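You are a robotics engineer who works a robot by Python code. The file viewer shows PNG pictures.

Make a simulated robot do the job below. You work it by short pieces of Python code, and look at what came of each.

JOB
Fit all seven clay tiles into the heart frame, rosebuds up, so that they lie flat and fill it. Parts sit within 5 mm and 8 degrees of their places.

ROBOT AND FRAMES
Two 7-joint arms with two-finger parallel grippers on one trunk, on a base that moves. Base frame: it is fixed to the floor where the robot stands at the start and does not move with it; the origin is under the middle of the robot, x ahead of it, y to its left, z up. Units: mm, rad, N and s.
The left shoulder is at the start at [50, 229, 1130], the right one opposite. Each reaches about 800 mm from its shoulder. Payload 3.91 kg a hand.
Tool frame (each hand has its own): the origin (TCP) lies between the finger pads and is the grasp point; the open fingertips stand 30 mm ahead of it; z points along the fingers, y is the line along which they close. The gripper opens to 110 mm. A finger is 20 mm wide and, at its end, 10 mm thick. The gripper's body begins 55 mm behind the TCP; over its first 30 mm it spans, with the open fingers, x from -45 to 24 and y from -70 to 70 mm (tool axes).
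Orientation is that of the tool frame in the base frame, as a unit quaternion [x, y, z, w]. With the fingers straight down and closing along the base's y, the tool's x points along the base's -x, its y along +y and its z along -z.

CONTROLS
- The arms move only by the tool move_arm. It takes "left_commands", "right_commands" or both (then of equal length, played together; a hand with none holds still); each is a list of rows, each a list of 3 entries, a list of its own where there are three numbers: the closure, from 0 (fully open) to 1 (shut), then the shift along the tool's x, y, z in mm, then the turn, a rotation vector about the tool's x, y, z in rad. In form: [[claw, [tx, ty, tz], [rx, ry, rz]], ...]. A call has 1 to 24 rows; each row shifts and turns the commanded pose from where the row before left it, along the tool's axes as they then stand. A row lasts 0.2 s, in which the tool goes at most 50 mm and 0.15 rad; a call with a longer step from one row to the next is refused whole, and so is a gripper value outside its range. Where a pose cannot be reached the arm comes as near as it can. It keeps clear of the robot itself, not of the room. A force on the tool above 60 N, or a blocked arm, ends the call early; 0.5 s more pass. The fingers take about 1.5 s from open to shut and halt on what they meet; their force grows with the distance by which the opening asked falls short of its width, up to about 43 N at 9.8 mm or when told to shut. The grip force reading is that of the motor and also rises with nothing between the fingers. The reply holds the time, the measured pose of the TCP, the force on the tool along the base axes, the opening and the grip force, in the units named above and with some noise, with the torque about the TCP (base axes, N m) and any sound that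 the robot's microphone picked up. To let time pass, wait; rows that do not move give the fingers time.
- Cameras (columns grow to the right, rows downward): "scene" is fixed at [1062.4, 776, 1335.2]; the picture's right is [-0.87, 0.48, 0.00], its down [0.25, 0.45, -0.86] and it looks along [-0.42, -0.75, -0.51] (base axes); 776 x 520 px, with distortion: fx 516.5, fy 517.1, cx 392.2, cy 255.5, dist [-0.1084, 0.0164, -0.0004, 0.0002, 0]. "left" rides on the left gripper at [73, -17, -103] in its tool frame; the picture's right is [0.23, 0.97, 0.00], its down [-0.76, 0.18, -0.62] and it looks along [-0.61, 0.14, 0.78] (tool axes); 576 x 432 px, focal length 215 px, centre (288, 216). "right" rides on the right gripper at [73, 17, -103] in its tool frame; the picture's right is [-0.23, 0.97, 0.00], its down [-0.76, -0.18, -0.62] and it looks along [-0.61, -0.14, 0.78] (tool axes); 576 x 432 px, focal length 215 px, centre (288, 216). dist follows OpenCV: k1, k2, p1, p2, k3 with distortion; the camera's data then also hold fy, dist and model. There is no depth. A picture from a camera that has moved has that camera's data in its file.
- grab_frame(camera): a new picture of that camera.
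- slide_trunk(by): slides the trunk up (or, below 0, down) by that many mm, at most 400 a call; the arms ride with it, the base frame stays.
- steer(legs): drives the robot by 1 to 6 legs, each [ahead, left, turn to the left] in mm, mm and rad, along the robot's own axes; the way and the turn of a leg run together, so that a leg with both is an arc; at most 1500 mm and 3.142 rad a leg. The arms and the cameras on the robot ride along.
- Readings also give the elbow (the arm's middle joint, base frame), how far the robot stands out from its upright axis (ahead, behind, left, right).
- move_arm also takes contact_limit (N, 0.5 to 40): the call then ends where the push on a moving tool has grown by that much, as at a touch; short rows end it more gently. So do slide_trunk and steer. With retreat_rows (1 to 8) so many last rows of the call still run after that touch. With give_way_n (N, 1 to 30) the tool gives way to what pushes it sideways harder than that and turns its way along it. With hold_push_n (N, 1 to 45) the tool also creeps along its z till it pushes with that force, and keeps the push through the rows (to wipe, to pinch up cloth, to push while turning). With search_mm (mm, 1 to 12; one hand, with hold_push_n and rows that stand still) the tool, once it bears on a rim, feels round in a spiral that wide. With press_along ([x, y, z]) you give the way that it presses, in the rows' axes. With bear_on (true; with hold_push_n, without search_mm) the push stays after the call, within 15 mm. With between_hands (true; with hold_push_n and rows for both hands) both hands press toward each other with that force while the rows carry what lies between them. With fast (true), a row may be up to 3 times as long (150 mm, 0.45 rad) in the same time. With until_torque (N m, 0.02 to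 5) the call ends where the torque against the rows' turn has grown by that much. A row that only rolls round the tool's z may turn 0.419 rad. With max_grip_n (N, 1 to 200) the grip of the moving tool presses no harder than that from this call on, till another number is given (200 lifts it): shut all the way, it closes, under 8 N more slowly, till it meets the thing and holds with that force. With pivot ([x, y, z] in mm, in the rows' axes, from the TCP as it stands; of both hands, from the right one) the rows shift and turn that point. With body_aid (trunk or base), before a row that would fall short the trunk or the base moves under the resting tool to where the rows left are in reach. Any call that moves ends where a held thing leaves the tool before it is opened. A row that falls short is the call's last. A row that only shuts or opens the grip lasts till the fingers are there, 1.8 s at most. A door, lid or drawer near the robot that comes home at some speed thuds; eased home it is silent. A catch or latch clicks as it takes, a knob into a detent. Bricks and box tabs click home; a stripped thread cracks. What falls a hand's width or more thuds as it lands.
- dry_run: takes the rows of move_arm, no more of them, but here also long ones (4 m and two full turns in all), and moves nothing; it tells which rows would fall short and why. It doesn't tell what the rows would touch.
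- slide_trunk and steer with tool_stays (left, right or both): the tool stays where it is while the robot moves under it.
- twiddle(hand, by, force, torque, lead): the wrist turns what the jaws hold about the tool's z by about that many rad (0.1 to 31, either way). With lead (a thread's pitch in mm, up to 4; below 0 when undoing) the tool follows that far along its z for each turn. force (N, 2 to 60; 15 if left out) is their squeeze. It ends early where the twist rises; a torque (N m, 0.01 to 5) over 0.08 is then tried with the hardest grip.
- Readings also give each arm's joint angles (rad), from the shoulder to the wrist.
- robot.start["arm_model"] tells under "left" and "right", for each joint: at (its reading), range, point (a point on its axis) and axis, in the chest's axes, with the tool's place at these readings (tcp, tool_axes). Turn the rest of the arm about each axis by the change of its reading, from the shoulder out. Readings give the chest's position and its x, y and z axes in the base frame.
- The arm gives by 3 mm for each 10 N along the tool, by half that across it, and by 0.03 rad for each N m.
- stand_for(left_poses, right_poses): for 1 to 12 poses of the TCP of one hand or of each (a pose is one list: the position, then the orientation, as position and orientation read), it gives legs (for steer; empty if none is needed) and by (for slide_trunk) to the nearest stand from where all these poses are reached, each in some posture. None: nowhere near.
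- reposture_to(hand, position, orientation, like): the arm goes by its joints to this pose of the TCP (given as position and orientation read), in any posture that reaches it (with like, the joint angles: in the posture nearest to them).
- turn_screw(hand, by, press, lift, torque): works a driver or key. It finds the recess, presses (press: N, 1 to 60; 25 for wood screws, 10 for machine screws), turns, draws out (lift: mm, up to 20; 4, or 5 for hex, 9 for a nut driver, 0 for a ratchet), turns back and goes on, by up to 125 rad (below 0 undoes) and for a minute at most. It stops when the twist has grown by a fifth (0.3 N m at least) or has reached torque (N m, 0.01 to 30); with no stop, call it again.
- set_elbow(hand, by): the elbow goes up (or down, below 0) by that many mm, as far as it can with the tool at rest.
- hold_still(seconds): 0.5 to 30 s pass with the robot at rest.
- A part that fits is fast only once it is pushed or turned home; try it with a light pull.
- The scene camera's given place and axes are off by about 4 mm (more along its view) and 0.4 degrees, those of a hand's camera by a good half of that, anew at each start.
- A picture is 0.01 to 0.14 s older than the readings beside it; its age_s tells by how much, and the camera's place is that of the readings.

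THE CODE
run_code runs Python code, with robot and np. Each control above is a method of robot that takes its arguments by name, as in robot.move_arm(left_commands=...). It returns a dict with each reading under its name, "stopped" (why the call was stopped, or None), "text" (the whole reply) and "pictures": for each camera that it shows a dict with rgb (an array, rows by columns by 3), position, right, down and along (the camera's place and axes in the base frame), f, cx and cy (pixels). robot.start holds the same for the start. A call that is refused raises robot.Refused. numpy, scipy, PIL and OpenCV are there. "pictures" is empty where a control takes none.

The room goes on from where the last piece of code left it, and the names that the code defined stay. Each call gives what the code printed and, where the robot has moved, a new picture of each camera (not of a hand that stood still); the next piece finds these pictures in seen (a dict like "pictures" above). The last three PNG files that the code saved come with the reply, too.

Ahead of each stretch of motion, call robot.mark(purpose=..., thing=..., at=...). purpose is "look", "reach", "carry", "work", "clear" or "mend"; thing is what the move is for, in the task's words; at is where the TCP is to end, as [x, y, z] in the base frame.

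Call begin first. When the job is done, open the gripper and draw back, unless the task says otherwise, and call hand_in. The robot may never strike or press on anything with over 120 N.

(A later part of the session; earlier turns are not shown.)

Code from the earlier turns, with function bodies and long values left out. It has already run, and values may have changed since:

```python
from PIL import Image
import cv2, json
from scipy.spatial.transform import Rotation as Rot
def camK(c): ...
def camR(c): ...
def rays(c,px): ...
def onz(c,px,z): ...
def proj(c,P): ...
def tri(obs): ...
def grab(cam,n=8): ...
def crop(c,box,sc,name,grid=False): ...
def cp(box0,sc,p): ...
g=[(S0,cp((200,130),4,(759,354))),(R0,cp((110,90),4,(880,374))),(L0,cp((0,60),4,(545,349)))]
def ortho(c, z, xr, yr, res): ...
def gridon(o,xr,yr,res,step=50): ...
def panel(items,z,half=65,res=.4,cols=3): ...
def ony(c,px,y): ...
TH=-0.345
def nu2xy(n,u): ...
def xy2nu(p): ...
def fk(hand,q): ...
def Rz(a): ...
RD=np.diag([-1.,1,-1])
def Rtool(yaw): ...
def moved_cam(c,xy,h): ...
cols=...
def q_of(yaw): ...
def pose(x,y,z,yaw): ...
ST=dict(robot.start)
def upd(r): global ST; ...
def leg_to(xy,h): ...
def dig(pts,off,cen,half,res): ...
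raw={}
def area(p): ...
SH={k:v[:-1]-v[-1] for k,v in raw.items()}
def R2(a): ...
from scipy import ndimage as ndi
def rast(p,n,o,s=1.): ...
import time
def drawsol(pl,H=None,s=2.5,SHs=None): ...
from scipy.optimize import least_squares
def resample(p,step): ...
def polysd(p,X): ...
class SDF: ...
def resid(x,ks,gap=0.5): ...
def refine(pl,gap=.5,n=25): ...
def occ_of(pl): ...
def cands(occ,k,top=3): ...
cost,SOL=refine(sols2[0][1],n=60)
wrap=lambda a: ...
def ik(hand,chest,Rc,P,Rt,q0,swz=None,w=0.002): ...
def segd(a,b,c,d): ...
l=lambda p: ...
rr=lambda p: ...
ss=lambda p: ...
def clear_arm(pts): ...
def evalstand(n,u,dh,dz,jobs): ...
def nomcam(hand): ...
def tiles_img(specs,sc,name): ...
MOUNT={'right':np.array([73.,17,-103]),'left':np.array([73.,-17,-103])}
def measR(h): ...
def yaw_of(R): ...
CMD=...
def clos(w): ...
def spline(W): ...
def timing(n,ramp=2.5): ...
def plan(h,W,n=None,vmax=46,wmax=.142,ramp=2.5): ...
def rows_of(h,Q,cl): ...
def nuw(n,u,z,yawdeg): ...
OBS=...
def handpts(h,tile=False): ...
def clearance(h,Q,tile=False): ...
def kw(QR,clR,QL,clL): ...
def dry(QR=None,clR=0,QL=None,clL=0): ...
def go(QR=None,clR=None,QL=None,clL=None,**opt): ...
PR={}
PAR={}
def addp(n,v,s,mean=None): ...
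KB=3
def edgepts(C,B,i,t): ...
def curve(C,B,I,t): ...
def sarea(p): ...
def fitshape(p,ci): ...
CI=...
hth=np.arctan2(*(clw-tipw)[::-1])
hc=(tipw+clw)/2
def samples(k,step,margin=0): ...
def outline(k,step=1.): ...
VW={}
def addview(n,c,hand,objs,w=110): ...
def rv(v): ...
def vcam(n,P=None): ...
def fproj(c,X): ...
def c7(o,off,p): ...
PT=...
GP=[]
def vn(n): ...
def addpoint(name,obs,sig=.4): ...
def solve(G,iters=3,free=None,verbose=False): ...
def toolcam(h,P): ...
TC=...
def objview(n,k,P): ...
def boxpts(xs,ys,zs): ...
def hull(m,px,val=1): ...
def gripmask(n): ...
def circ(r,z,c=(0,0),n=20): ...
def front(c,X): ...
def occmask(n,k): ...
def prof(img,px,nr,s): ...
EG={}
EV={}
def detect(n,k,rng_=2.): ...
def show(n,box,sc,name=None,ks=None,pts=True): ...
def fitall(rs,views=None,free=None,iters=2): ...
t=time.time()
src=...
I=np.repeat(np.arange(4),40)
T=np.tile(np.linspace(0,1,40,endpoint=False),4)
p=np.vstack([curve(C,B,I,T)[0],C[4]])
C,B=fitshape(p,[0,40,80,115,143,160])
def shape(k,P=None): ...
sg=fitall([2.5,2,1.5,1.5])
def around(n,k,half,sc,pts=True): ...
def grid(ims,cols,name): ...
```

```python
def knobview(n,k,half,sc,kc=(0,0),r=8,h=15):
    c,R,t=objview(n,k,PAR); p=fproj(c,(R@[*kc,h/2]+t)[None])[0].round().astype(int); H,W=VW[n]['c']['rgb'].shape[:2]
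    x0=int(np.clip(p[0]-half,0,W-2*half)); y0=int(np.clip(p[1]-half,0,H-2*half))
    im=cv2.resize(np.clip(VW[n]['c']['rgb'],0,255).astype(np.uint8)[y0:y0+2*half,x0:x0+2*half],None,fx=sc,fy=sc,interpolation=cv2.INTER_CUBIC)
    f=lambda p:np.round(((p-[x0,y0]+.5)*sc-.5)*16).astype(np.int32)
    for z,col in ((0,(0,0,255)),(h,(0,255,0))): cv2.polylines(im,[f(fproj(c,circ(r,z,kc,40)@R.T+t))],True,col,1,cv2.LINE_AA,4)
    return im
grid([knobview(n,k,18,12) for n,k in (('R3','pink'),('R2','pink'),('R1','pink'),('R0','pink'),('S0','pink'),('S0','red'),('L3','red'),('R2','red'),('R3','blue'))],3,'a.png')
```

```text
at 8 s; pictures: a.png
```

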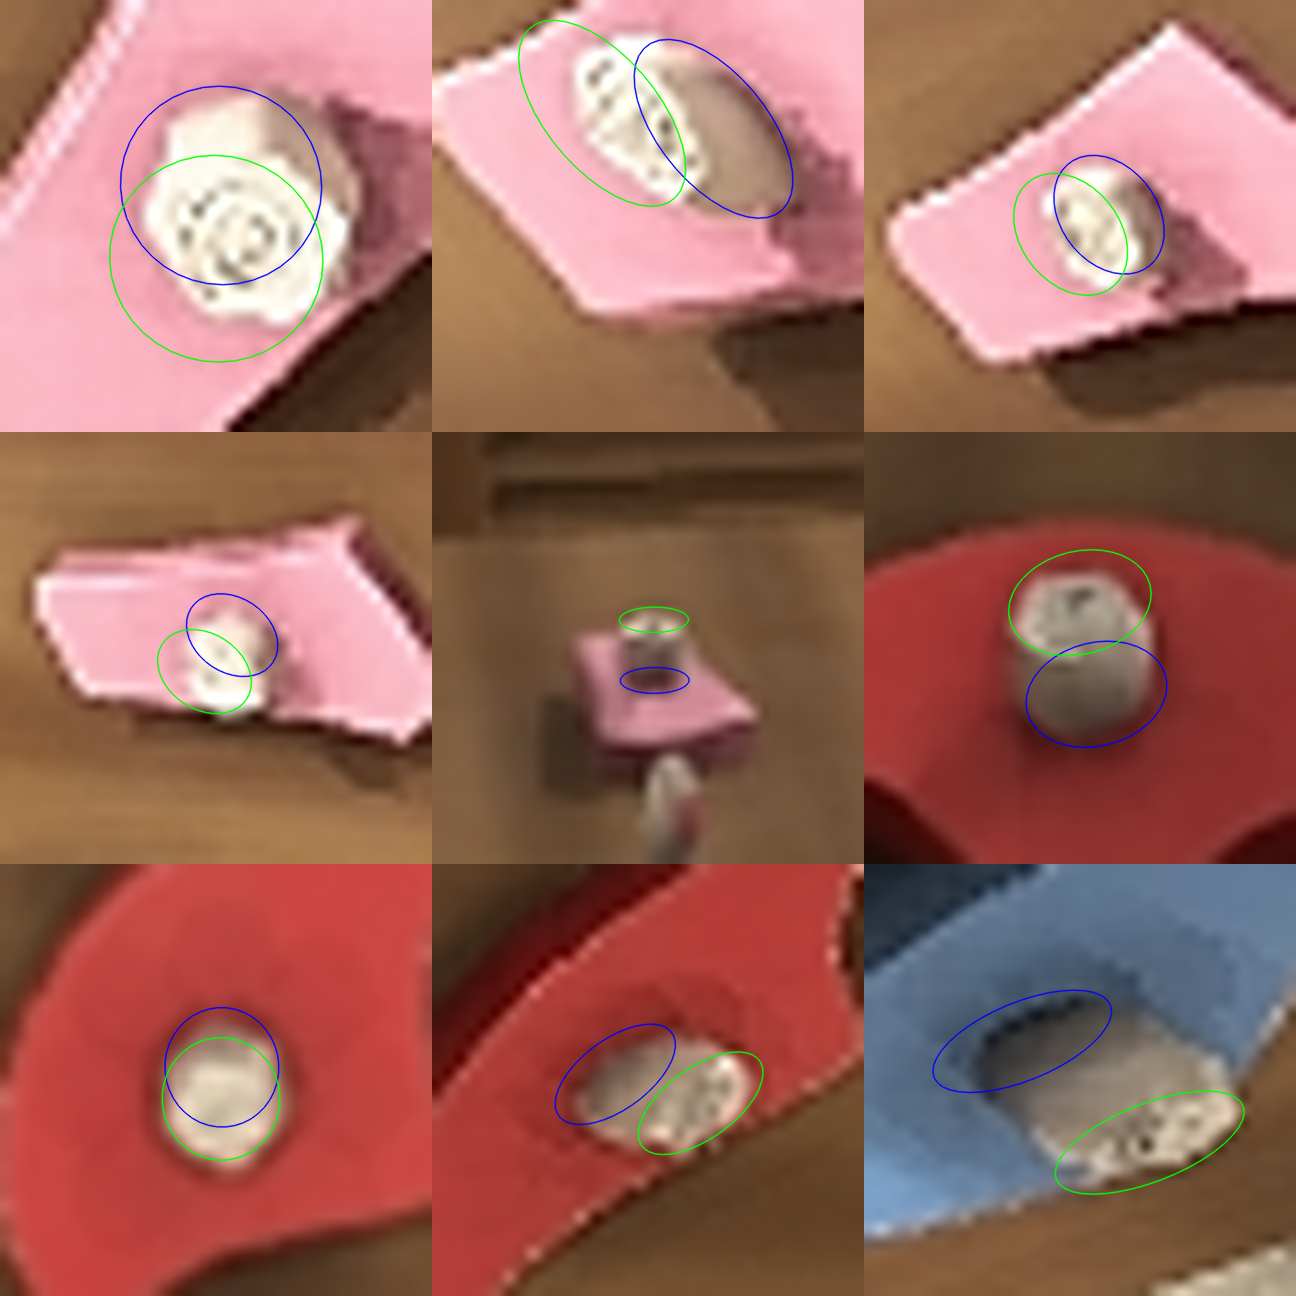

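```python
FC={'right':[((10,-55.1,30),(209.0,185.3)),((-10,-55.1,30),(219.9,205.9)),((10,55.1,30),(366.6,150.9))],'left':[((10,-55.05,30),(206.2,147.3)),((10,55.05,30),(368.4,184.2)),((-10,55.05,30),(357.4,205.1))]}
for h in FC:
    X=np.array([a for a,b in FC[h]],float); q=np.array([b for a,b in FC[h]])
    GP.append((('fing',h),['M'+h],lambda P,h=h,X=X,q=q:((fproj(toolcam(h,P),X)-q)/.6).ravel()))
sg=fitall([1.5])
for n in ('zs','Mleft','Mright','Tpink0','VR3'): print(n,PAR[n],sg[n])
for g_ in GP[-2:]: print(g_[2](PAR)*.6)
def toolpose(n):
    c=vcam(n); tc=toolcam(VW[n]['hand'],PAR); R=camR(c).T@camR(tc); return c['position']-R@tc['position'],R
KC={}
def setknob(k,n,px,h=14):
    c,R,t=objview(n,k,PAR); w=onz(c,[px],t[2]+h)[0]; KC[k]=(R.T@(w-t))[:2]; return w
w=setknob('pink','R3',(283.8,149.7)); print(w,KC)
p,R=toolpose('R3'); print(p,p-CMD['right']['p'],Rot.from_matrix(R@Rtool(CMD['right']['yaw']).T).as_rotvec())
for n in ('R0','R1','R2','L0','L1','L2','L3'):
    p,R=toolpose(n); print(n,p,Rot.from_matrix(R@RD.T).as_rotvec())
```

```text
zs [778.0492 788.007  797.1576 785.8878] [0.7253 0.7076 0.6996 0.8953]
Mleft [-0.2747  0.841   2.3382  0.0011 -0.0019  0.0003] [0.3108 0.3606 0.5167 0.0015 0.001  0.001 ]
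Mright [ 0.5008 -0.0329 -1.5104  0.0006 -0.0001 -0.0001] [0.2949 0.3322 0.4975 0.0013 0.001  0.001 ]
Tpink0 [ 443.0103 -419.4683    0.    ] [1.0717 1.2273 0.002 ]
VR3 [ 0.3135  0.4276  0.2386  0.0005 -0.0003 -0.0003] [0.4018 0.3841 0.4718 0.0011 0.0011 0.0012]
[-0.126  -0.4863  0.6586  0.9099  0.3383 -0.1051]
[-0.1893  0.0698 -0.1325 -1.5159 -1.2091  0.2393]
[ 444.3557 -417.615   802.007 ] {'pink': array([1.3454, 1.8533])}
[ 448.0903 -417.5745  885.9334] [ 1.0903 -0.5745  0.9334] [-0.0022  0.0027 -0.0016]
R0 [ 365.3387 -201.2261 1121.6126] [-0.0005  0.0003 -0.0001]
R1 [ 544.182  -262.7976 1121.6814] [ 0.0001  0.0044 -0.3443]
R2 [ 701.2772 -145.6205 1122.0686] [-0.0014  0.0001 -0.2179]
L0 [ 394.0434  134.3879 1124.5533] [ 0.0001 -0.0008  0.0021]
L1 [ 683.5152   43.4178 1124.2361] [ 0.0003  0.0027 -0.3415]
L2 [ 801.9527  174.7051 1125.2463] [ 0.0022  0.0012 -0.2143]
L3 [ 933.1934  277.1038 1064.9876] [-0.0013  0.0057 -0.1371]
at 8 s; pictures: none, as the robot has not moved
```

```python
def offs(n):
    h=VW[n]['hand']; p,R=toolpose(n); return p+R@[0,0,30]-(CMD[h]['p']+[0,0,-30])
o=offs('R3'); print(o)
tgt=np.r_[w[:2],PAR['zs'][1]+5+30]-o
y=CMD['right']['yaw']
QR=plan('right',[[*tgt[:2],855,y],[*tgt,y]],n=6)
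robot.mark(purpose='reach',thing='pink clay tile',at=[float(v) for v in tgt])
r=go(QR,np.array([.25,.45,.6,.68,.68,.68]))
R4=grab('right',8); addview('R4',R4,'right',{'pink':'0'},w=ST['right_width'])
S4=grab('scene',4)
crop(R4,(200,110,390,280),6,'a.png'); crop(S4,(345,130,415,200),12,'b.png')
```

```text
[ 1.0097 -0.6393  0.9336]
right cmd [ 443.3 -417.   822.1] err [ 0.9 -1.3  1.2] rot [-0.001   0.0027 -0.0005] F [0.4, 0.4, 0.3] w 35.2 0.0 q [1.497, 2.004, -2.197, 1.986, -1.864, 0.935, -2.417] elb [ 321. -272.] 1199.2
t 9.8 stopped None chest [387.6, 127.7, 1200.7] []
at 10 s; pictures: scene, right, a.png, b.png
```

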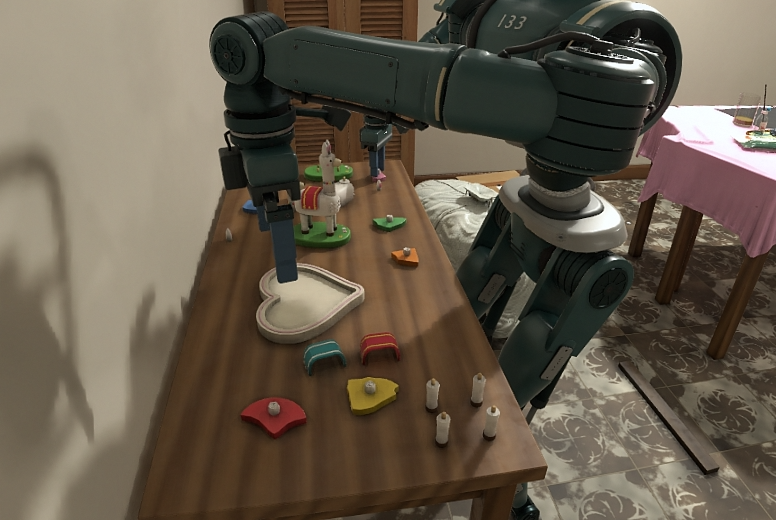

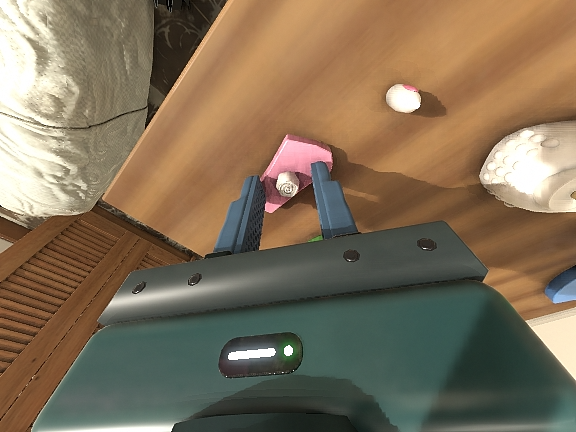

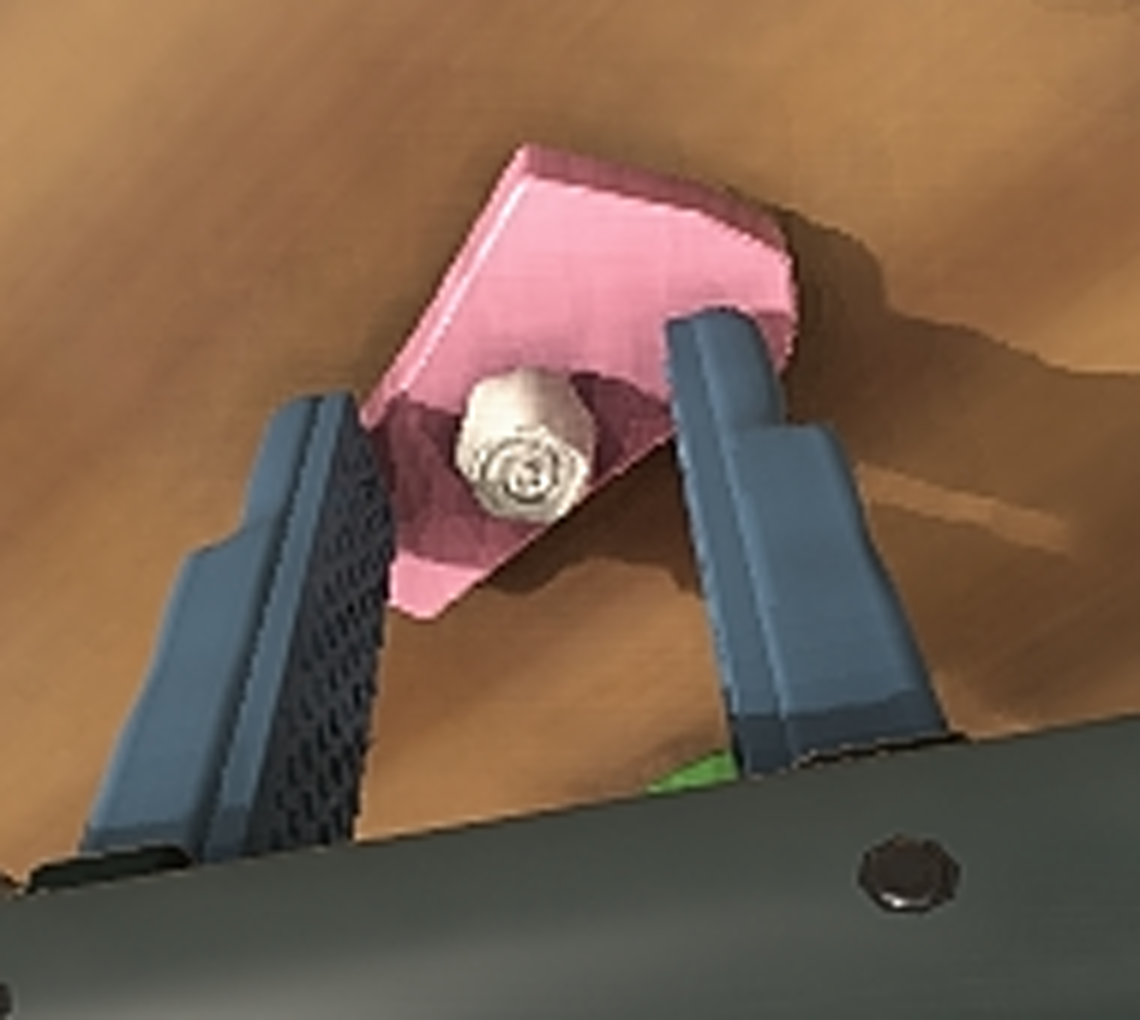

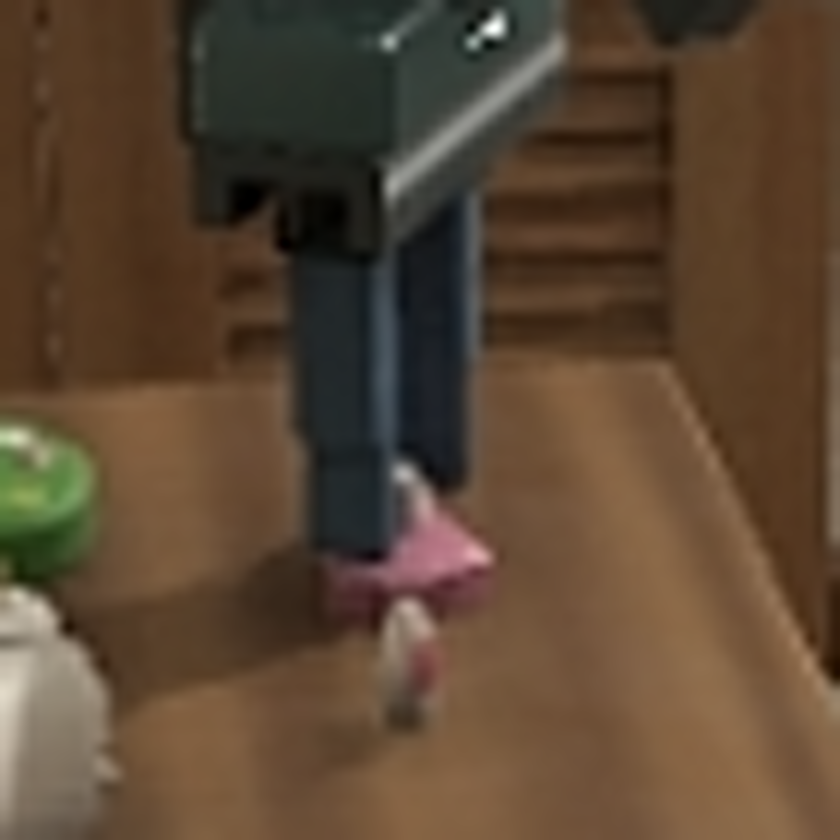

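```python
def allG(): return GP+list(EG.values())
for r_ in (2,1.5):
    for n in ('R4','R3'): detect(n,'pink',r_)
    sg=solve(allG(),2)
for n in ('zs','Mright','Tpink0','VR3','VR4'): print(n,PAR[n],sg[n])
def intool(n,w):
    p,R=toolpose(n); return R.T@(w-p)
P,e=tri([(vcam('R3'),(283.8,149.7)),(vcam('R4'),cp((200,110),6,(527,474)))]); print('knob top',P,e,intool('R4',P))
w=setknob('pink','R4',cp((200,110),6,(527,474))); print(intool('R4',w),offs('R4'))
show('R4',(240,120,350,225),9,'a.png')
```

```text
zs [777.9436 787.9635 797.1075 785.8849] [0.6984 0.6789 0.6739 0.8738]
Mright [ 0.5319 -0.0798 -1.5289  0.0008 -0.     -0.0001] [0.2911 0.3274 0.4816 0.0013 0.001  0.001 ]
Tpink0 [ 443.1019 -419.807    -0.    ] [1.0286 1.0857 0.002 ]
VR3 [ 0.2241  0.5043  0.3045  0.0006 -0.0002 -0.0002] [0.3529 0.3552 0.4637 0.0011 0.0011 0.0012]
VR4 [ 0.1998 -0.1889 -0.0582 -0.0001 -0.0001 -0.0001] [0.3663 0.3558 0.4876 0.0011 0.0012 0.0012]
knob top [ 444.5668 -417.4831  802.2401] [array([ 0.4, -0. ]), array([-0.5,  0. ])] [-0.057  -0.1122 20.3777]
[-0.2624  0.1972 20.6529] [ 1.2332 -0.4087  0.5441]
at 10 s; pictures: a.png
```

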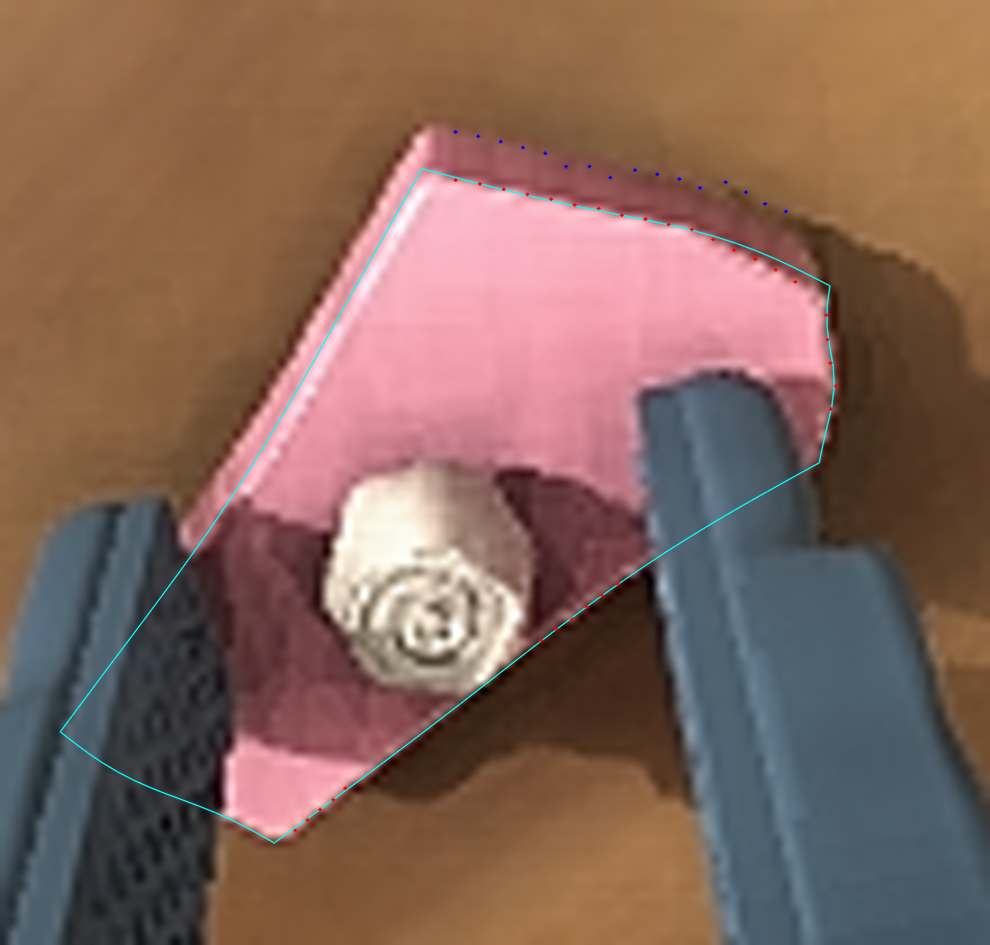

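```python
def still(h,n=1): return np.array([[*CMD[h]['p'],CMD[h]['yaw']]]*n)
r=go(still('right'),1.0,max_grip_n=20)
R5=grab('right',8)
crop(R5,(200,110,390,280),6,'a.png')
```

```text
right cmd [ 443.3 -417.   822.1] err [ 0.7 -1.3  1.3] rot [-0.001   0.0027 -0.0005] F [1.5, 0.0, -0.2] w 14.2 20.7 q [1.497, 2.004, -2.197, 1.986, -1.864, 0.935, -2.417] elb [ 321. -272.] 1199.2
t 11.5 stopped None chest [387.5, 127.8, 1200.7] []
at 12 s; pictures: scene, right, a.png
```

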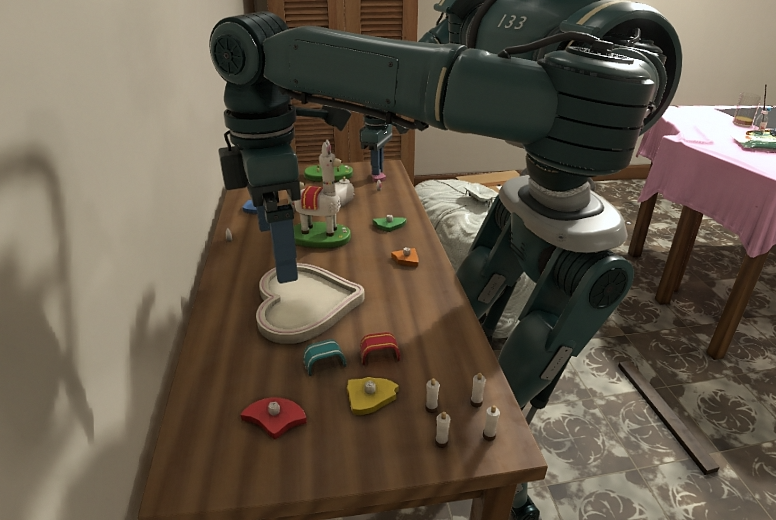

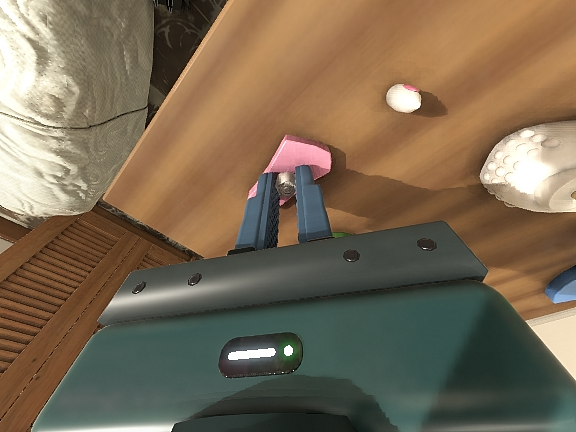

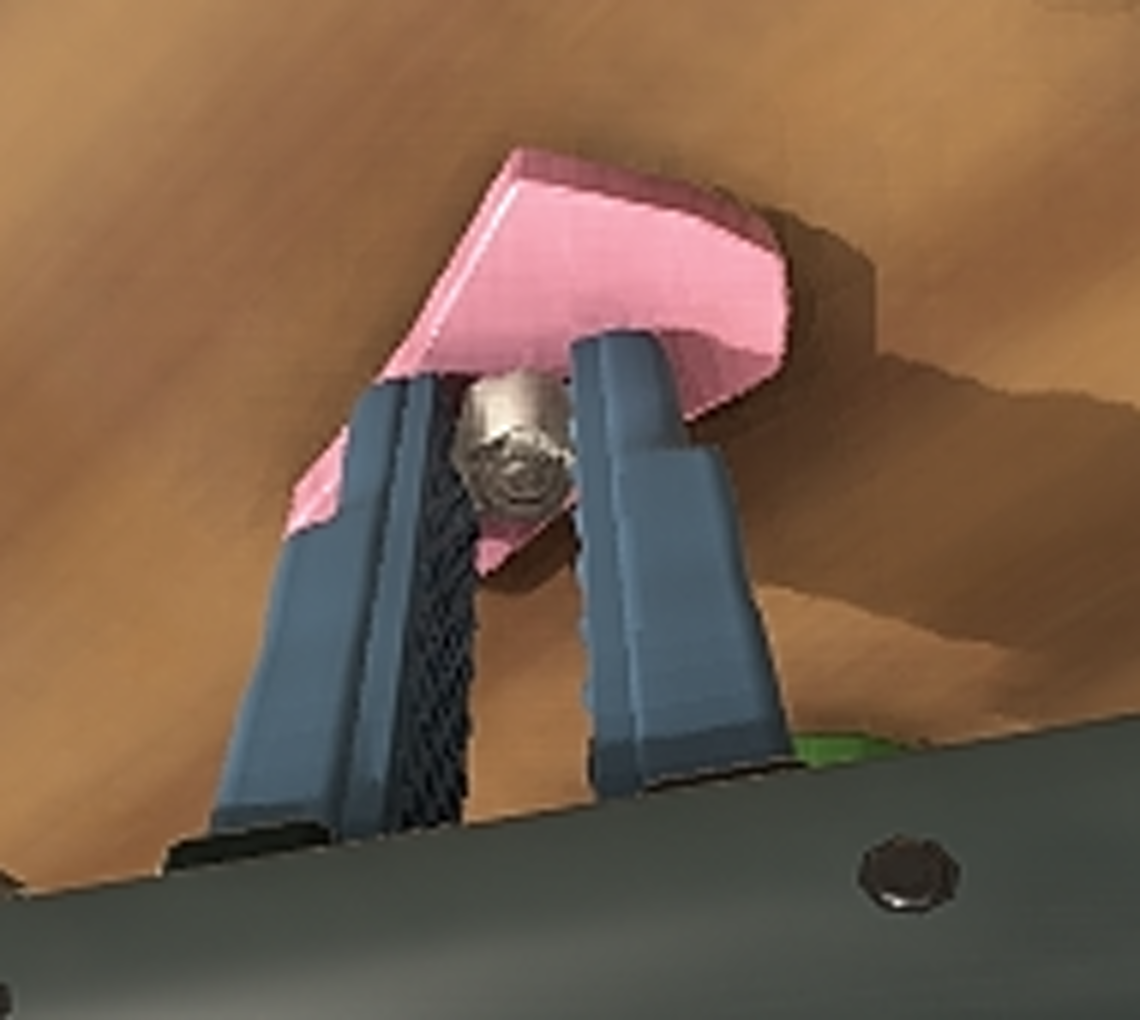

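```python
def newheld(k,e,nprev):
    c,R,t=objview(nprev,k,PAR); p,Rt=toolpose(nprev); tl=Rt.T@(t-p); Rl=RD.T@Rt.T@R
    a=np.arctan2(Rl[1,0],Rl[0,0]); tilt=Rot.from_matrix(Rl@Rz(-a)).as_rotvec()
    addp('T'+k+e,[*tl,tilt[0],tilt[1],a],[2,2,.15,.004,.004,.1])
def fitobj(n,ks,rs=(3,2,1.5),extra=()):
    free=['T'+k+VW[n]['objs'][k] for k in ks]+list(extra)
    for r_ in rs:
        for k in ks: detect(n,k,r_)
        sg=solve(allG(),2,free=free)
    return sg
newheld('pink','h','R4'); addview('R5',R5,'right',{'pink':'h'},w=ST['right_width'])
print(PAR['Tpinkh'].copy()); sg=fitobj('R5',['pink']); print(PAR['Tpinkh'],sg)
from scipy.spatial import cKDTree
def mksdf():
    global SDS,OUT
    OUT={k:outline(k,1.) for k in list(SH)+['heart']}
    SDS={k:SDF(OUT[k][::1],.5,10) for k in OUT}
def hpose(e='0'):
    T=PAR['Theart'+e]; return T[2],T[:2]
def layout(init,fixed={},verbose=True,gaps=None):
    ks=[k for k in init if k not in fixed]
    S={k:curve(*shape(k),*samples(k,2.5,2.5))[0] for k in init}
    def f(x,detail=False):
        pl={k:(x[3*i]/30,x[3*i+1:3*i+3]) for i,k in enumerate(ks)}; pl.update(fixed); gw,gt=x[-2:] if gaps is None else gaps; out=[];det={}
        for k in pl:
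            W=S[k]@R2(pl[k][0]).T+pl[k][1]; nm=['wall']+[j for j in pl if j!=k]
            D=np.array([-SDS['heart'](W)]+[SDS[j]((W-pl[j][1])@R2(pl[j][0])) for j in nm[1:]]); j=D.argmin(0); d=D.min(0)
            out.append(d-np.where(j==0,gw,gt))
            for q in set(j):
                if (j==q).sum()>2: det[(k,nm[q])]=d[j==q]
        return (pl,det) if detail else np.concatenate(out)
    x0=np.r_[np.array([[init[k][0]*30,*init[k][1]] for k in ks]).ravel(),1,1]
    s=least_squares(f,x0,loss='soft_l1',f_scale=.4,diff_step=1e-3,max_nfev=60); pl,det=f(s.x,True)
    if verbose:
        print('gaps wall,tile',s.x[-2:])
        for k,d in det.items():
            if k[1]=='wall' or k[0]<k[1]: print('  ',k,'min %.1f mean %.1f max %.1f'%(d.min(),d.mean(),d.max()))
    return pl
mksdf()
LAY={k:(wrap(a-hth),(p-hc)@R2(hth)) for k,(a,p) in SOL.items()}
LAY=layout(LAY)
def drawlay(pl,name='a.png',s=5.5):
    im=np.zeros((int(190*s),int(215*s),3),np.uint8); f=lambda p:np.round(np.c_[(107-p[:,1])*s,(108-p[:,0])*s]*16).astype(np.int32)
    cv2.polylines(im,[f(OUT['heart'])],True,(255,255,255),1,cv2.LINE_AA,4)
    for k,(a,p) in pl.items(): cv2.polylines(im,[f(OUT[k]@R2(a).T+p)],True,cols[k],1,cv2.LINE_AA,4)
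    Image.fromarray(im).save(name)
drawlay(LAY); show('R5',(240,120,350,225),8,'b.png')
```

```text
[-0.8998 -2.674  34.6639  0.004  -0.0011  0.8683]
[-0.7622 -3.6436 34.6552  0.0048 -0.0003  0.8575] {'Tpinkh': array([0.2577, 0.1749, 0.1496, 0.004 , 0.0039, 0.0126])}
gaps wall,tile [0.9498 0.9182]
   ('red', 'wall') min 0.5 mean 1.0 max 1.5
   ('red', 'yellow') min 0.3 mean 0.8 max 1.1
   ('green', 'wall') min 0.7 mean 1.1 max 1.3
   ('green', 'red') min 0.8 mean 1.0 max 1.2
   ('green', 'yellow') min 0.7 mean 0.9 max 1.2
   ('green', np.str_('pink')) min 0.4 mean 1.0 max 1.2
   ('yellow', 'wall') min -0.9 mean 0.4 max 1.3
   (np.str_('pink'), 'wall') min 0.7 mean 1.0 max 1.5
   (np.str_('pink'), 'yellow') min 0.8 mean 1.0 max 1.3
   (np.str_('blue'), 'wall') min 0.2 mean 1.1 max 2.4
   (np.str_('blue'), 'yellow') min 0.7 mean 1.2 max 2.1
   (np.str_('blue'), np.str_('purple')) min 0.6 mean 0.9 max 1.3
   (np.str_('purple'), 'wall') min 0.3 mean 0.7 max 1.0
   (np.str_('purple'), 'yellow') min -1.4 mean 0.1 max 2.1
   (np.str_('orange'), 'wall') min 0.9 mean 0.9 max 1.1
   (np.str_('orange'), 'yellow') min 0.7 mean 0.9 max 1.3
   (np.str_('orange'), np.str_('pink')) min 0.8 mean 1.0 max 1.3
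   (np.str_('orange'), np.str_('purple')) min 0.6 mean 1.0 max 1.3
at 12 s; pictures: a.png, b.png
```

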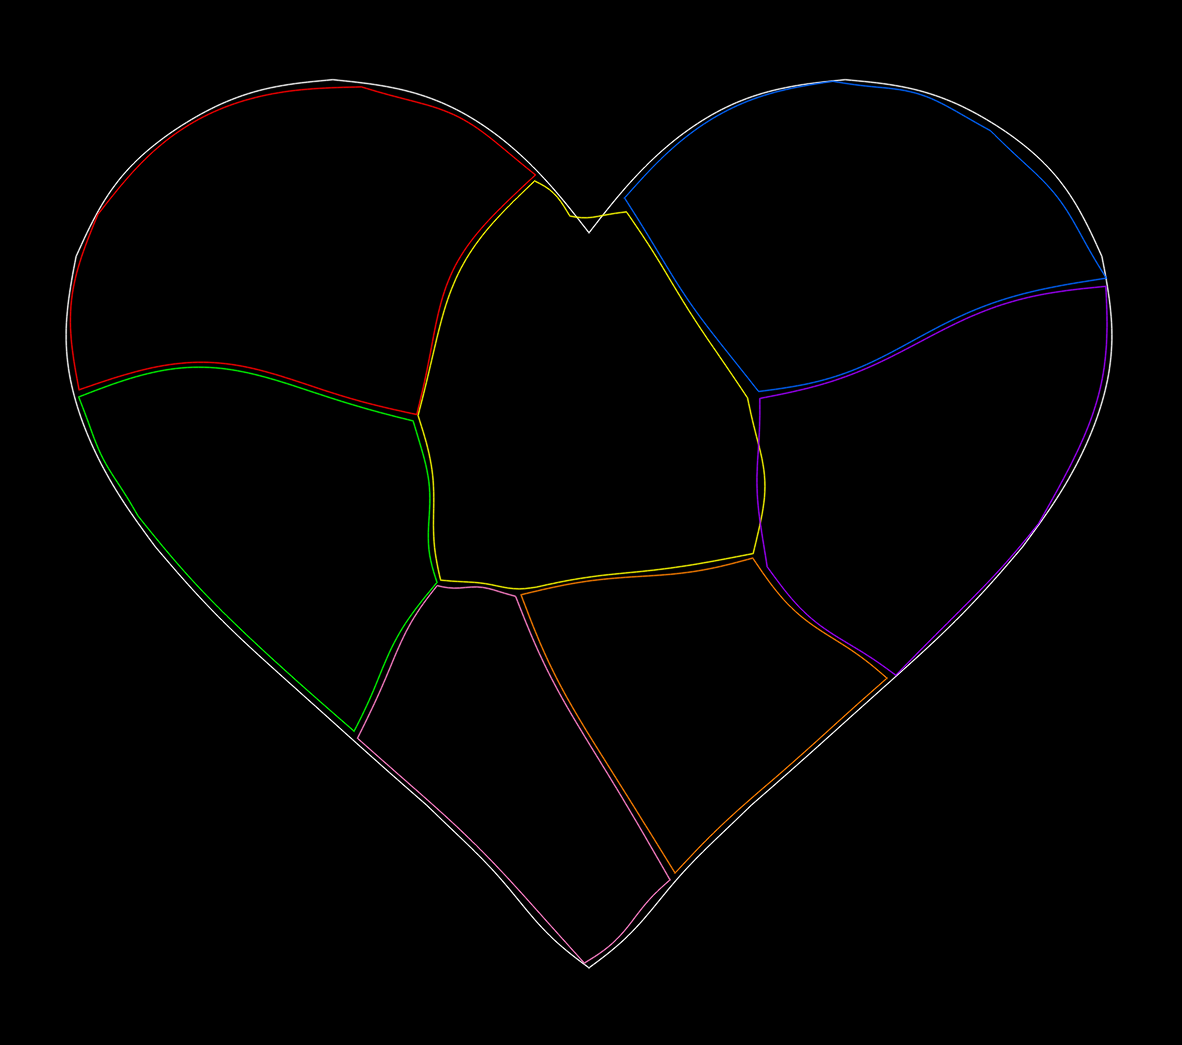

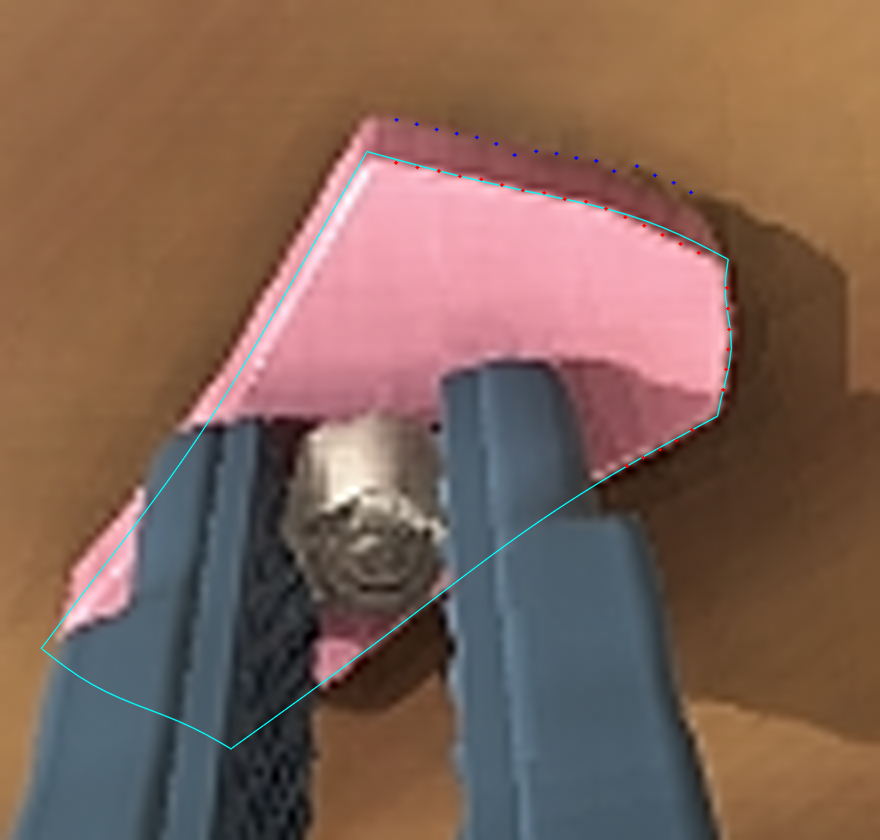

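```python
from scipy.special import erf
detect_old=detect
PSF={'right':.85,'left':1.2,'scene':1.0}
def detect(n,k,rng_=2.):
    v=VW[n]; e=v['objs'][k]
    if k=='heart' or e[0]=='f': return detect_old(n,k,rng_)
    img=np.asarray(v['c']['rgb'],np.float32); H,W=img.shape[:2]; c,R,t=objview(n,k,PAR)
    for key in [q for q in EG if q[:2]==(n,k)]: del EG[key],EV[key]
    if not front(c,circ(50,0)@R.T+t): return
    p0=fproj(c,circ(10,0)@R.T+t); mmpx=20/np.sqrt(np.ptp(p0[:,0])*np.ptp(p0[:,1]))
    if mmpx>4 or not(-150<p0[0,0]<W+150 and -150<p0[0,1]<H+150): return
    m=occmask(n,k); I,T=samples(k,max(2.*mmpx,1.3),max(2.,1.5*mmpx))
    def geo(P,I,T,fr):
        p,nr=curve(*shape(k,P),I,T); return np.c_[p,fr*(P['zs'][0]-P['zs'][1])],nr
    X,nr=geo(PAR,I,T,0*T); px=fproj(c,X@R.T+t)
    tg=fproj(c,(X+np.c_[-nr[:,1],nr[:,0],0*T]*.1)@R.T+t)-px; tg/=np.linalg.norm(tg,axis=1,keepdims=True); N_=np.c_[tg[:,1],-tg[:,0]]
    N_*=np.sign(((fproj(c,(X+np.c_[nr,0*T]*.1)@R.T+t)-px)*N_).sum(1))[:,None]
    dw=fproj(c,geo(PAR,I,T,0*T+1)[0]@R.T+t)-px; wall=np.maximum((dw*N_).sum(1),0)
    s=np.arange(-3.5,3.51,.25); sb=PSF[v['hand']]; Hs=lambda x:.5+.5*erf(x/sb/1.414)
    out=[]
    for i in range(len(T)):
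        w=wall[i]; parts=[(0.,w)] if w<4.5 else [(0.,None),(1.,None)]
        for fr,ww in parts:
            p=px[i]+fr*dw[i]; ss_=np.arange(-rng_-2.5,rng_+2.51+(ww or 0),.25)
            ends=np.round(p+np.outer([-1,0,1+(ww or 0)],N_[i])).astype(int)
            if ends[:,0].min()<3 or ends[:,0].max()>W-4 or ends[:,1].min()<3 or ends[:,1].max()>H-4 or m[ends[:,1],ends[:,0]].any(): continue
            pf=ndi.gaussian_filter1d(prof(img,p[None],N_[i][None],ss_)[0],2.4,axis=0,mode='nearest')
            s0=np.arange(-rng_,rng_+.01,.1); x=ss_[None]-s0[:,None]; wd=(ww or 0)
            Wt=np.clip(2.6-np.maximum(-x,x-wd),0,.5)*2
            h1=Hs(x);h2=Hs(x-wd); a=1-h1;b=h2;mid=h1-h2
            Tc=pf[ss_<=-2][-4:].mean(0)
            A=np.zeros(x.shape+(3,7))
            for ch in range(3): A[...,ch,ch]=a; A[...,ch,3+ch]=b; A[...,ch,6]=mid*Tc[ch]
            A=(A*np.sqrt(Wt)[...,None,None]).reshape(len(s0),-1,7); y=(pf[None]*np.sqrt(Wt)[...,None]).reshape(len(s0),-1)
            M=np.einsum('sij,sik->sjk',A,A); rh=np.einsum('sij,si->sj',A,y); lam=600.; M[:,6,6]+=lam; rh[:,6]+=lam*.7
            co=np.linalg.solve(M,rh[...,None])[...,0]; cost=((np.einsum('sij,sj->si',A,co)-y)**2).sum(1)+lam*(co[:,6]-.7)**2
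            mean=(pf[None]*Wt[...,None]).sum(1)/Wt.sum(1)[:,None]; var=(((pf[None]-mean[:,None])**2)*Wt[...,None]).sum((1,2))
            q=(cost+150)/(var+150)*(1+.15*(s0/rng_)**2); j=q.argmin()
            if j in(0,len(s0)-1) or q[j]>.2: continue
            c1=np.linalg.norm(co[j,:3]-co[j,6]*Tc); c2=np.linalg.norm(co[j,3:6]-co[j,6]*Tc); con=np.linalg.norm(co[j,:3]-co[j,3:6])
            if max(con,c2*(wd>1))<18: continue
            if ww is not None and wd>0: f2=c2**2/(c1**2+c2**2+1e-6)
            else: f2=0
            sig=.3 if (ww is not None and wd<.3) else (.5 if ww is not None else .6)
            sig*=np.sqrt(1+(30/max(con,c2*(wd>1)))**2+q[j]*15)
            out.append((i,fr+f2,*(p+f2*dw[i]+N_[i]*s0[j]),sig))
    if len(out)<3: return
    out=np.array(out); ii=out[:,0].astype(int)
    def f(P,I=I[ii],T=T[ii],N_=N_[ii],q=out[:,2:4],sig=out[:,4]*1.3,fr=out[:,1]):
        c,R,t=objview(n,k,P); return ((fproj(c,geo(P,I,T,fr)[0]@R.T+t)-q)*N_).sum(1)/sig
    EG[(n,k,'top')]=((n,k,'top'),(vn(n) if e[0]!='h' else vn(n)[:1])+['C'+k,'B'+k,'T'+k+e,'zs'],f); EV[(n,k,'top')]=(out[:,2:4],out[:,4])
t=time.time(); sg=fitall([1.5,1.2]); print(time.time()-t)
for n in ('zs','Mleft','Mright','Tpink0','Tpinkh','Theart0'): print(n,PAR[n],sg[n])
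grid([around(n,'pink',48,6) for n in ('R3','R4','R5','R2')],2,'a.png')
mksdf(); LAY=layout(LAY); drawlay(LAY,'b.png')
```

```text
14.697118997573853
zs [779.2751 787.9287 797.2539 783.    ] [ 0.6263  0.5762  0.5807 10.    ]
Mleft [-0.2972  0.8349  2.4349  0.001  -0.0016  0.0009] [0.2888 0.3534 0.4648 0.0015 0.001  0.001 ]
Mright [ 0.6243 -0.134  -1.6058  0.0012  0.0002  0.0003] [0.2863 0.3196 0.445  0.0012 0.001  0.001 ]
Tpink0 [ 443.3513 -419.9363   -0.    ] [0.9175 0.9488 0.002 ]
Tpinkh [-1.2654 -3.3535 34.6647  0.004  -0.0011  0.8719] [0.8999 0.8826 0.1486 0.004  0.004  0.0149]
Theart0 [808.9159  53.8083  -0.349 ] [1.0273 0.4817 0.0011]
gaps wall,tile [0.9486 1.0941]
   ('red', 'wall') min 0.5 mean 0.9 max 1.3
   ('red', 'yellow') min 0.6 mean 1.0 max 1.7
   ('green', 'wall') min 0.6 mean 0.9 max 1.2
   ('green', 'red') min 1.0 mean 1.1 max 1.4
   ('green', 'yellow') min 0.9 mean 1.0 max 1.2
   ('green', np.str_('pink')) min 1.1 mean 1.2 max 1.3
   ('yellow', 'wall') min -0.6 mean 0.6 max 1.3
   (np.str_('pink'), 'wall') min 0.7 mean 1.0 max 1.5
   (np.str_('pink'), 'yellow') min 0.8 mean 1.0 max 1.2
   (np.str_('blue'), 'wall') min 0.0 mean 0.9 max 1.7
   (np.str_('blue'), 'yellow') min 0.8 mean 1.1 max 1.5
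   (np.str_('blue'), np.str_('purple')) min 0.9 mean 1.1 max 1.5
   (np.str_('purple'), 'wall') min 0.3 mean 1.0 max 1.2
   (np.str_('purple'), 'yellow') min -0.4 mean 0.7 max 2.4
   (np.str_('orange'), 'wall') min 0.8 mean 1.0 max 1.1
   (np.str_('orange'), 'yellow') min 0.9 mean 1.1 max 1.3
   (np.str_('orange'), np.str_('pink')) min 0.8 mean 1.1 max 1.5
   (np.str_('orange'), np.str_('purple')) min 1.0 mean 1.2 max 1.6
at 12 s; pictures: a.png, b.png
```

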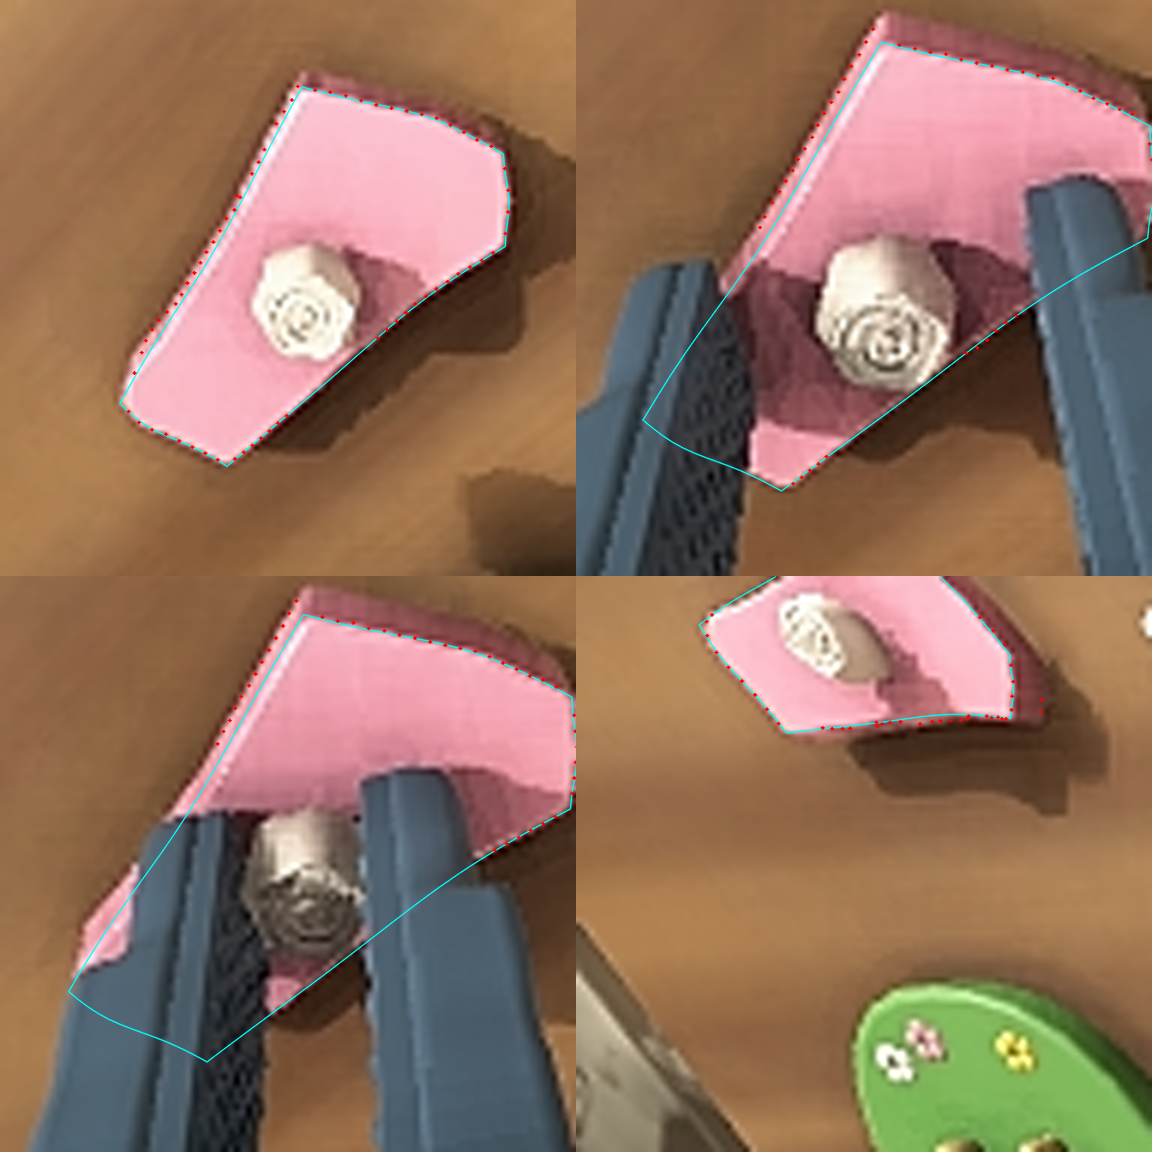

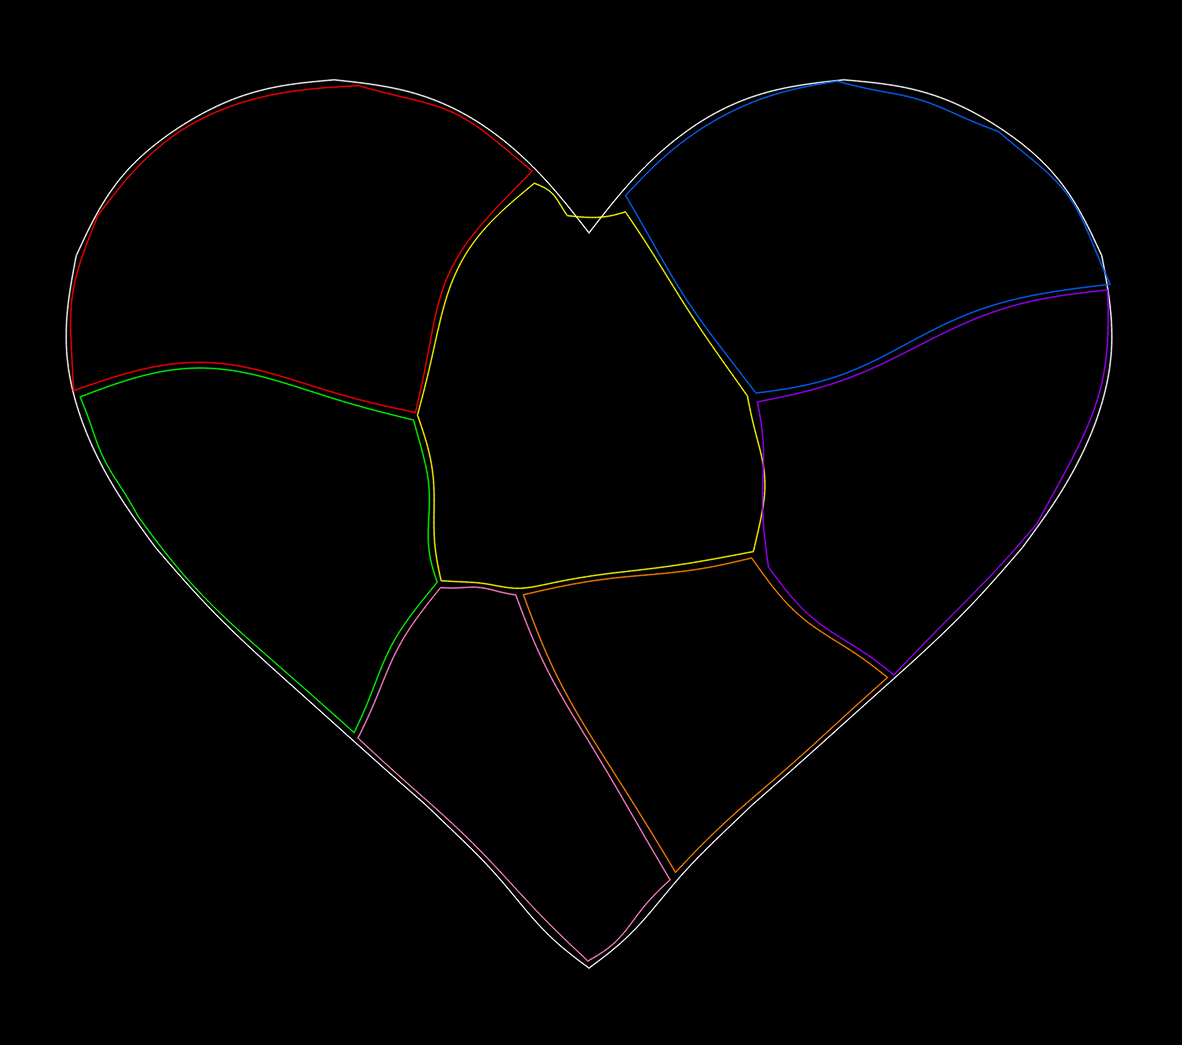

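```python
HE='0'
def tile_world(k,lay=None):
    a,p=(lay or LAY[k]); ha,hp_=hpose(HE); return a+ha, R2(ha)@p+hp_
def tool_for(k,e,lay=None,ztop=None,near=None):
    a,p=tile_world(k,lay); T=PAR['T'+k+e]; y=a-T[5]
    if near is not None: y=near+wrap(y-near)
    z=PAR['zs']; ztop=z[3]+z[1]-z[0] if ztop is None else ztop
    return np.r_[np.r_[p,ztop]-Rtool(y)@T[:3],y]
tp=tool_for('pink','h',ztop=794,near=CMD['right']['yaw']-1); print(tp,xy2nu(tp),np.degrees(tp[3]-TH))
y0=np.degrees(CMD['right']['yaw']-TH); y1=np.degrees(tp[3]-TH); n0,u0=xy2nu(CMD['right']['p']); n1,u1=xy2nu(tp)
QR=plan('right',[nuw(n0,u0,930,y0),nuw(580,-160,1080,y0-8),nuw(625,60,1095,y0-25),nuw(n1-20,u1-40,1075,y1+8),nuw(n1+3,u1,1000,y1),nuw(n1+3,u1,940,y1)])
print(len(QR),clearance('right',QR,True)); dry(QR,1.);
```

```text
[784.8499  77.5199 828.6647  -1.8959] [712.386  338.3857] -88.86133875396062
21 {'neck': 25, 'nose': 62, 'body': 130, 'head2': 185, 'body2': 56, 'wall': 189}
every row is in reach
at 12 s; pictures: scene
```

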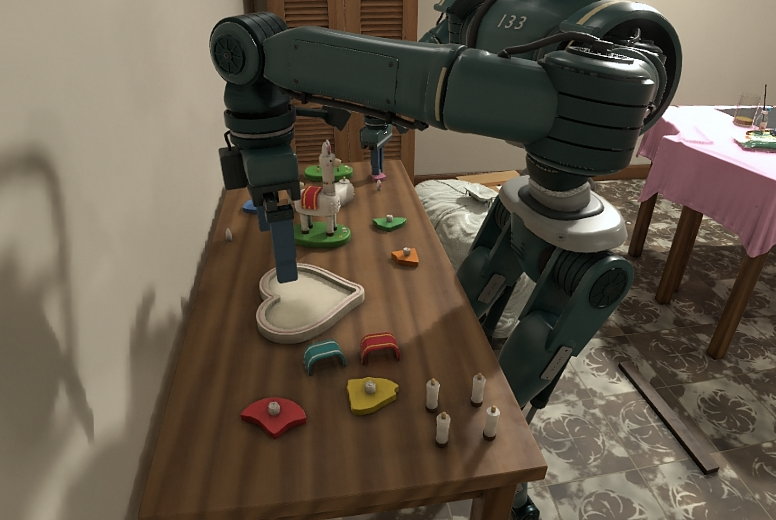

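```python
QR=plan('right',[nuw(n0,u0,930,y0),nuw(575,-160,1090,y0-8),nuw(605,60,1105,y0-25),nuw(n1-40,u1-40,1085,y1+8),nuw(n1+3,u1,1010,y1),nuw(n1+3,u1,950,y1)])
print(len(QR),clearance('right',QR,True))
robot.mark(purpose='carry',thing='pink clay tile',at=[float(v) for v in tp[:3]])
r=go(QR,1.)
R6=grab('right',8); addview('R6',R6,'right',{'pink':'h','heart':'0'},w=ST['right_width'])
```

```text
21 {'neck': 36, 'nose': 73, 'body': 141, 'head2': 187, 'body2': 56, 'wall': 189}
right cmd [787.7  76.5 950. ] err [-335.1 -477.5  -22.7] rot [-0.0099  0.0031  0.9937] F [1.5, -0.4, 0.1] w 14.2 20.3 q [1.503, 2.189, -1.822, 2.206, -1.733, 1.297, -2.421] elb [ 273. -252.] 1202.1
t 14.4 stopped stopped in row 5 (right hand): the arm was blocked; the commanded pose is now the measured one chest [388.5, 128.3, 1192.7] ['the trunk leant on something, up to 81 N']
at 14 s; hardest press of base, trunk or arm so far: 71 N; pictures: scene, right, left
```

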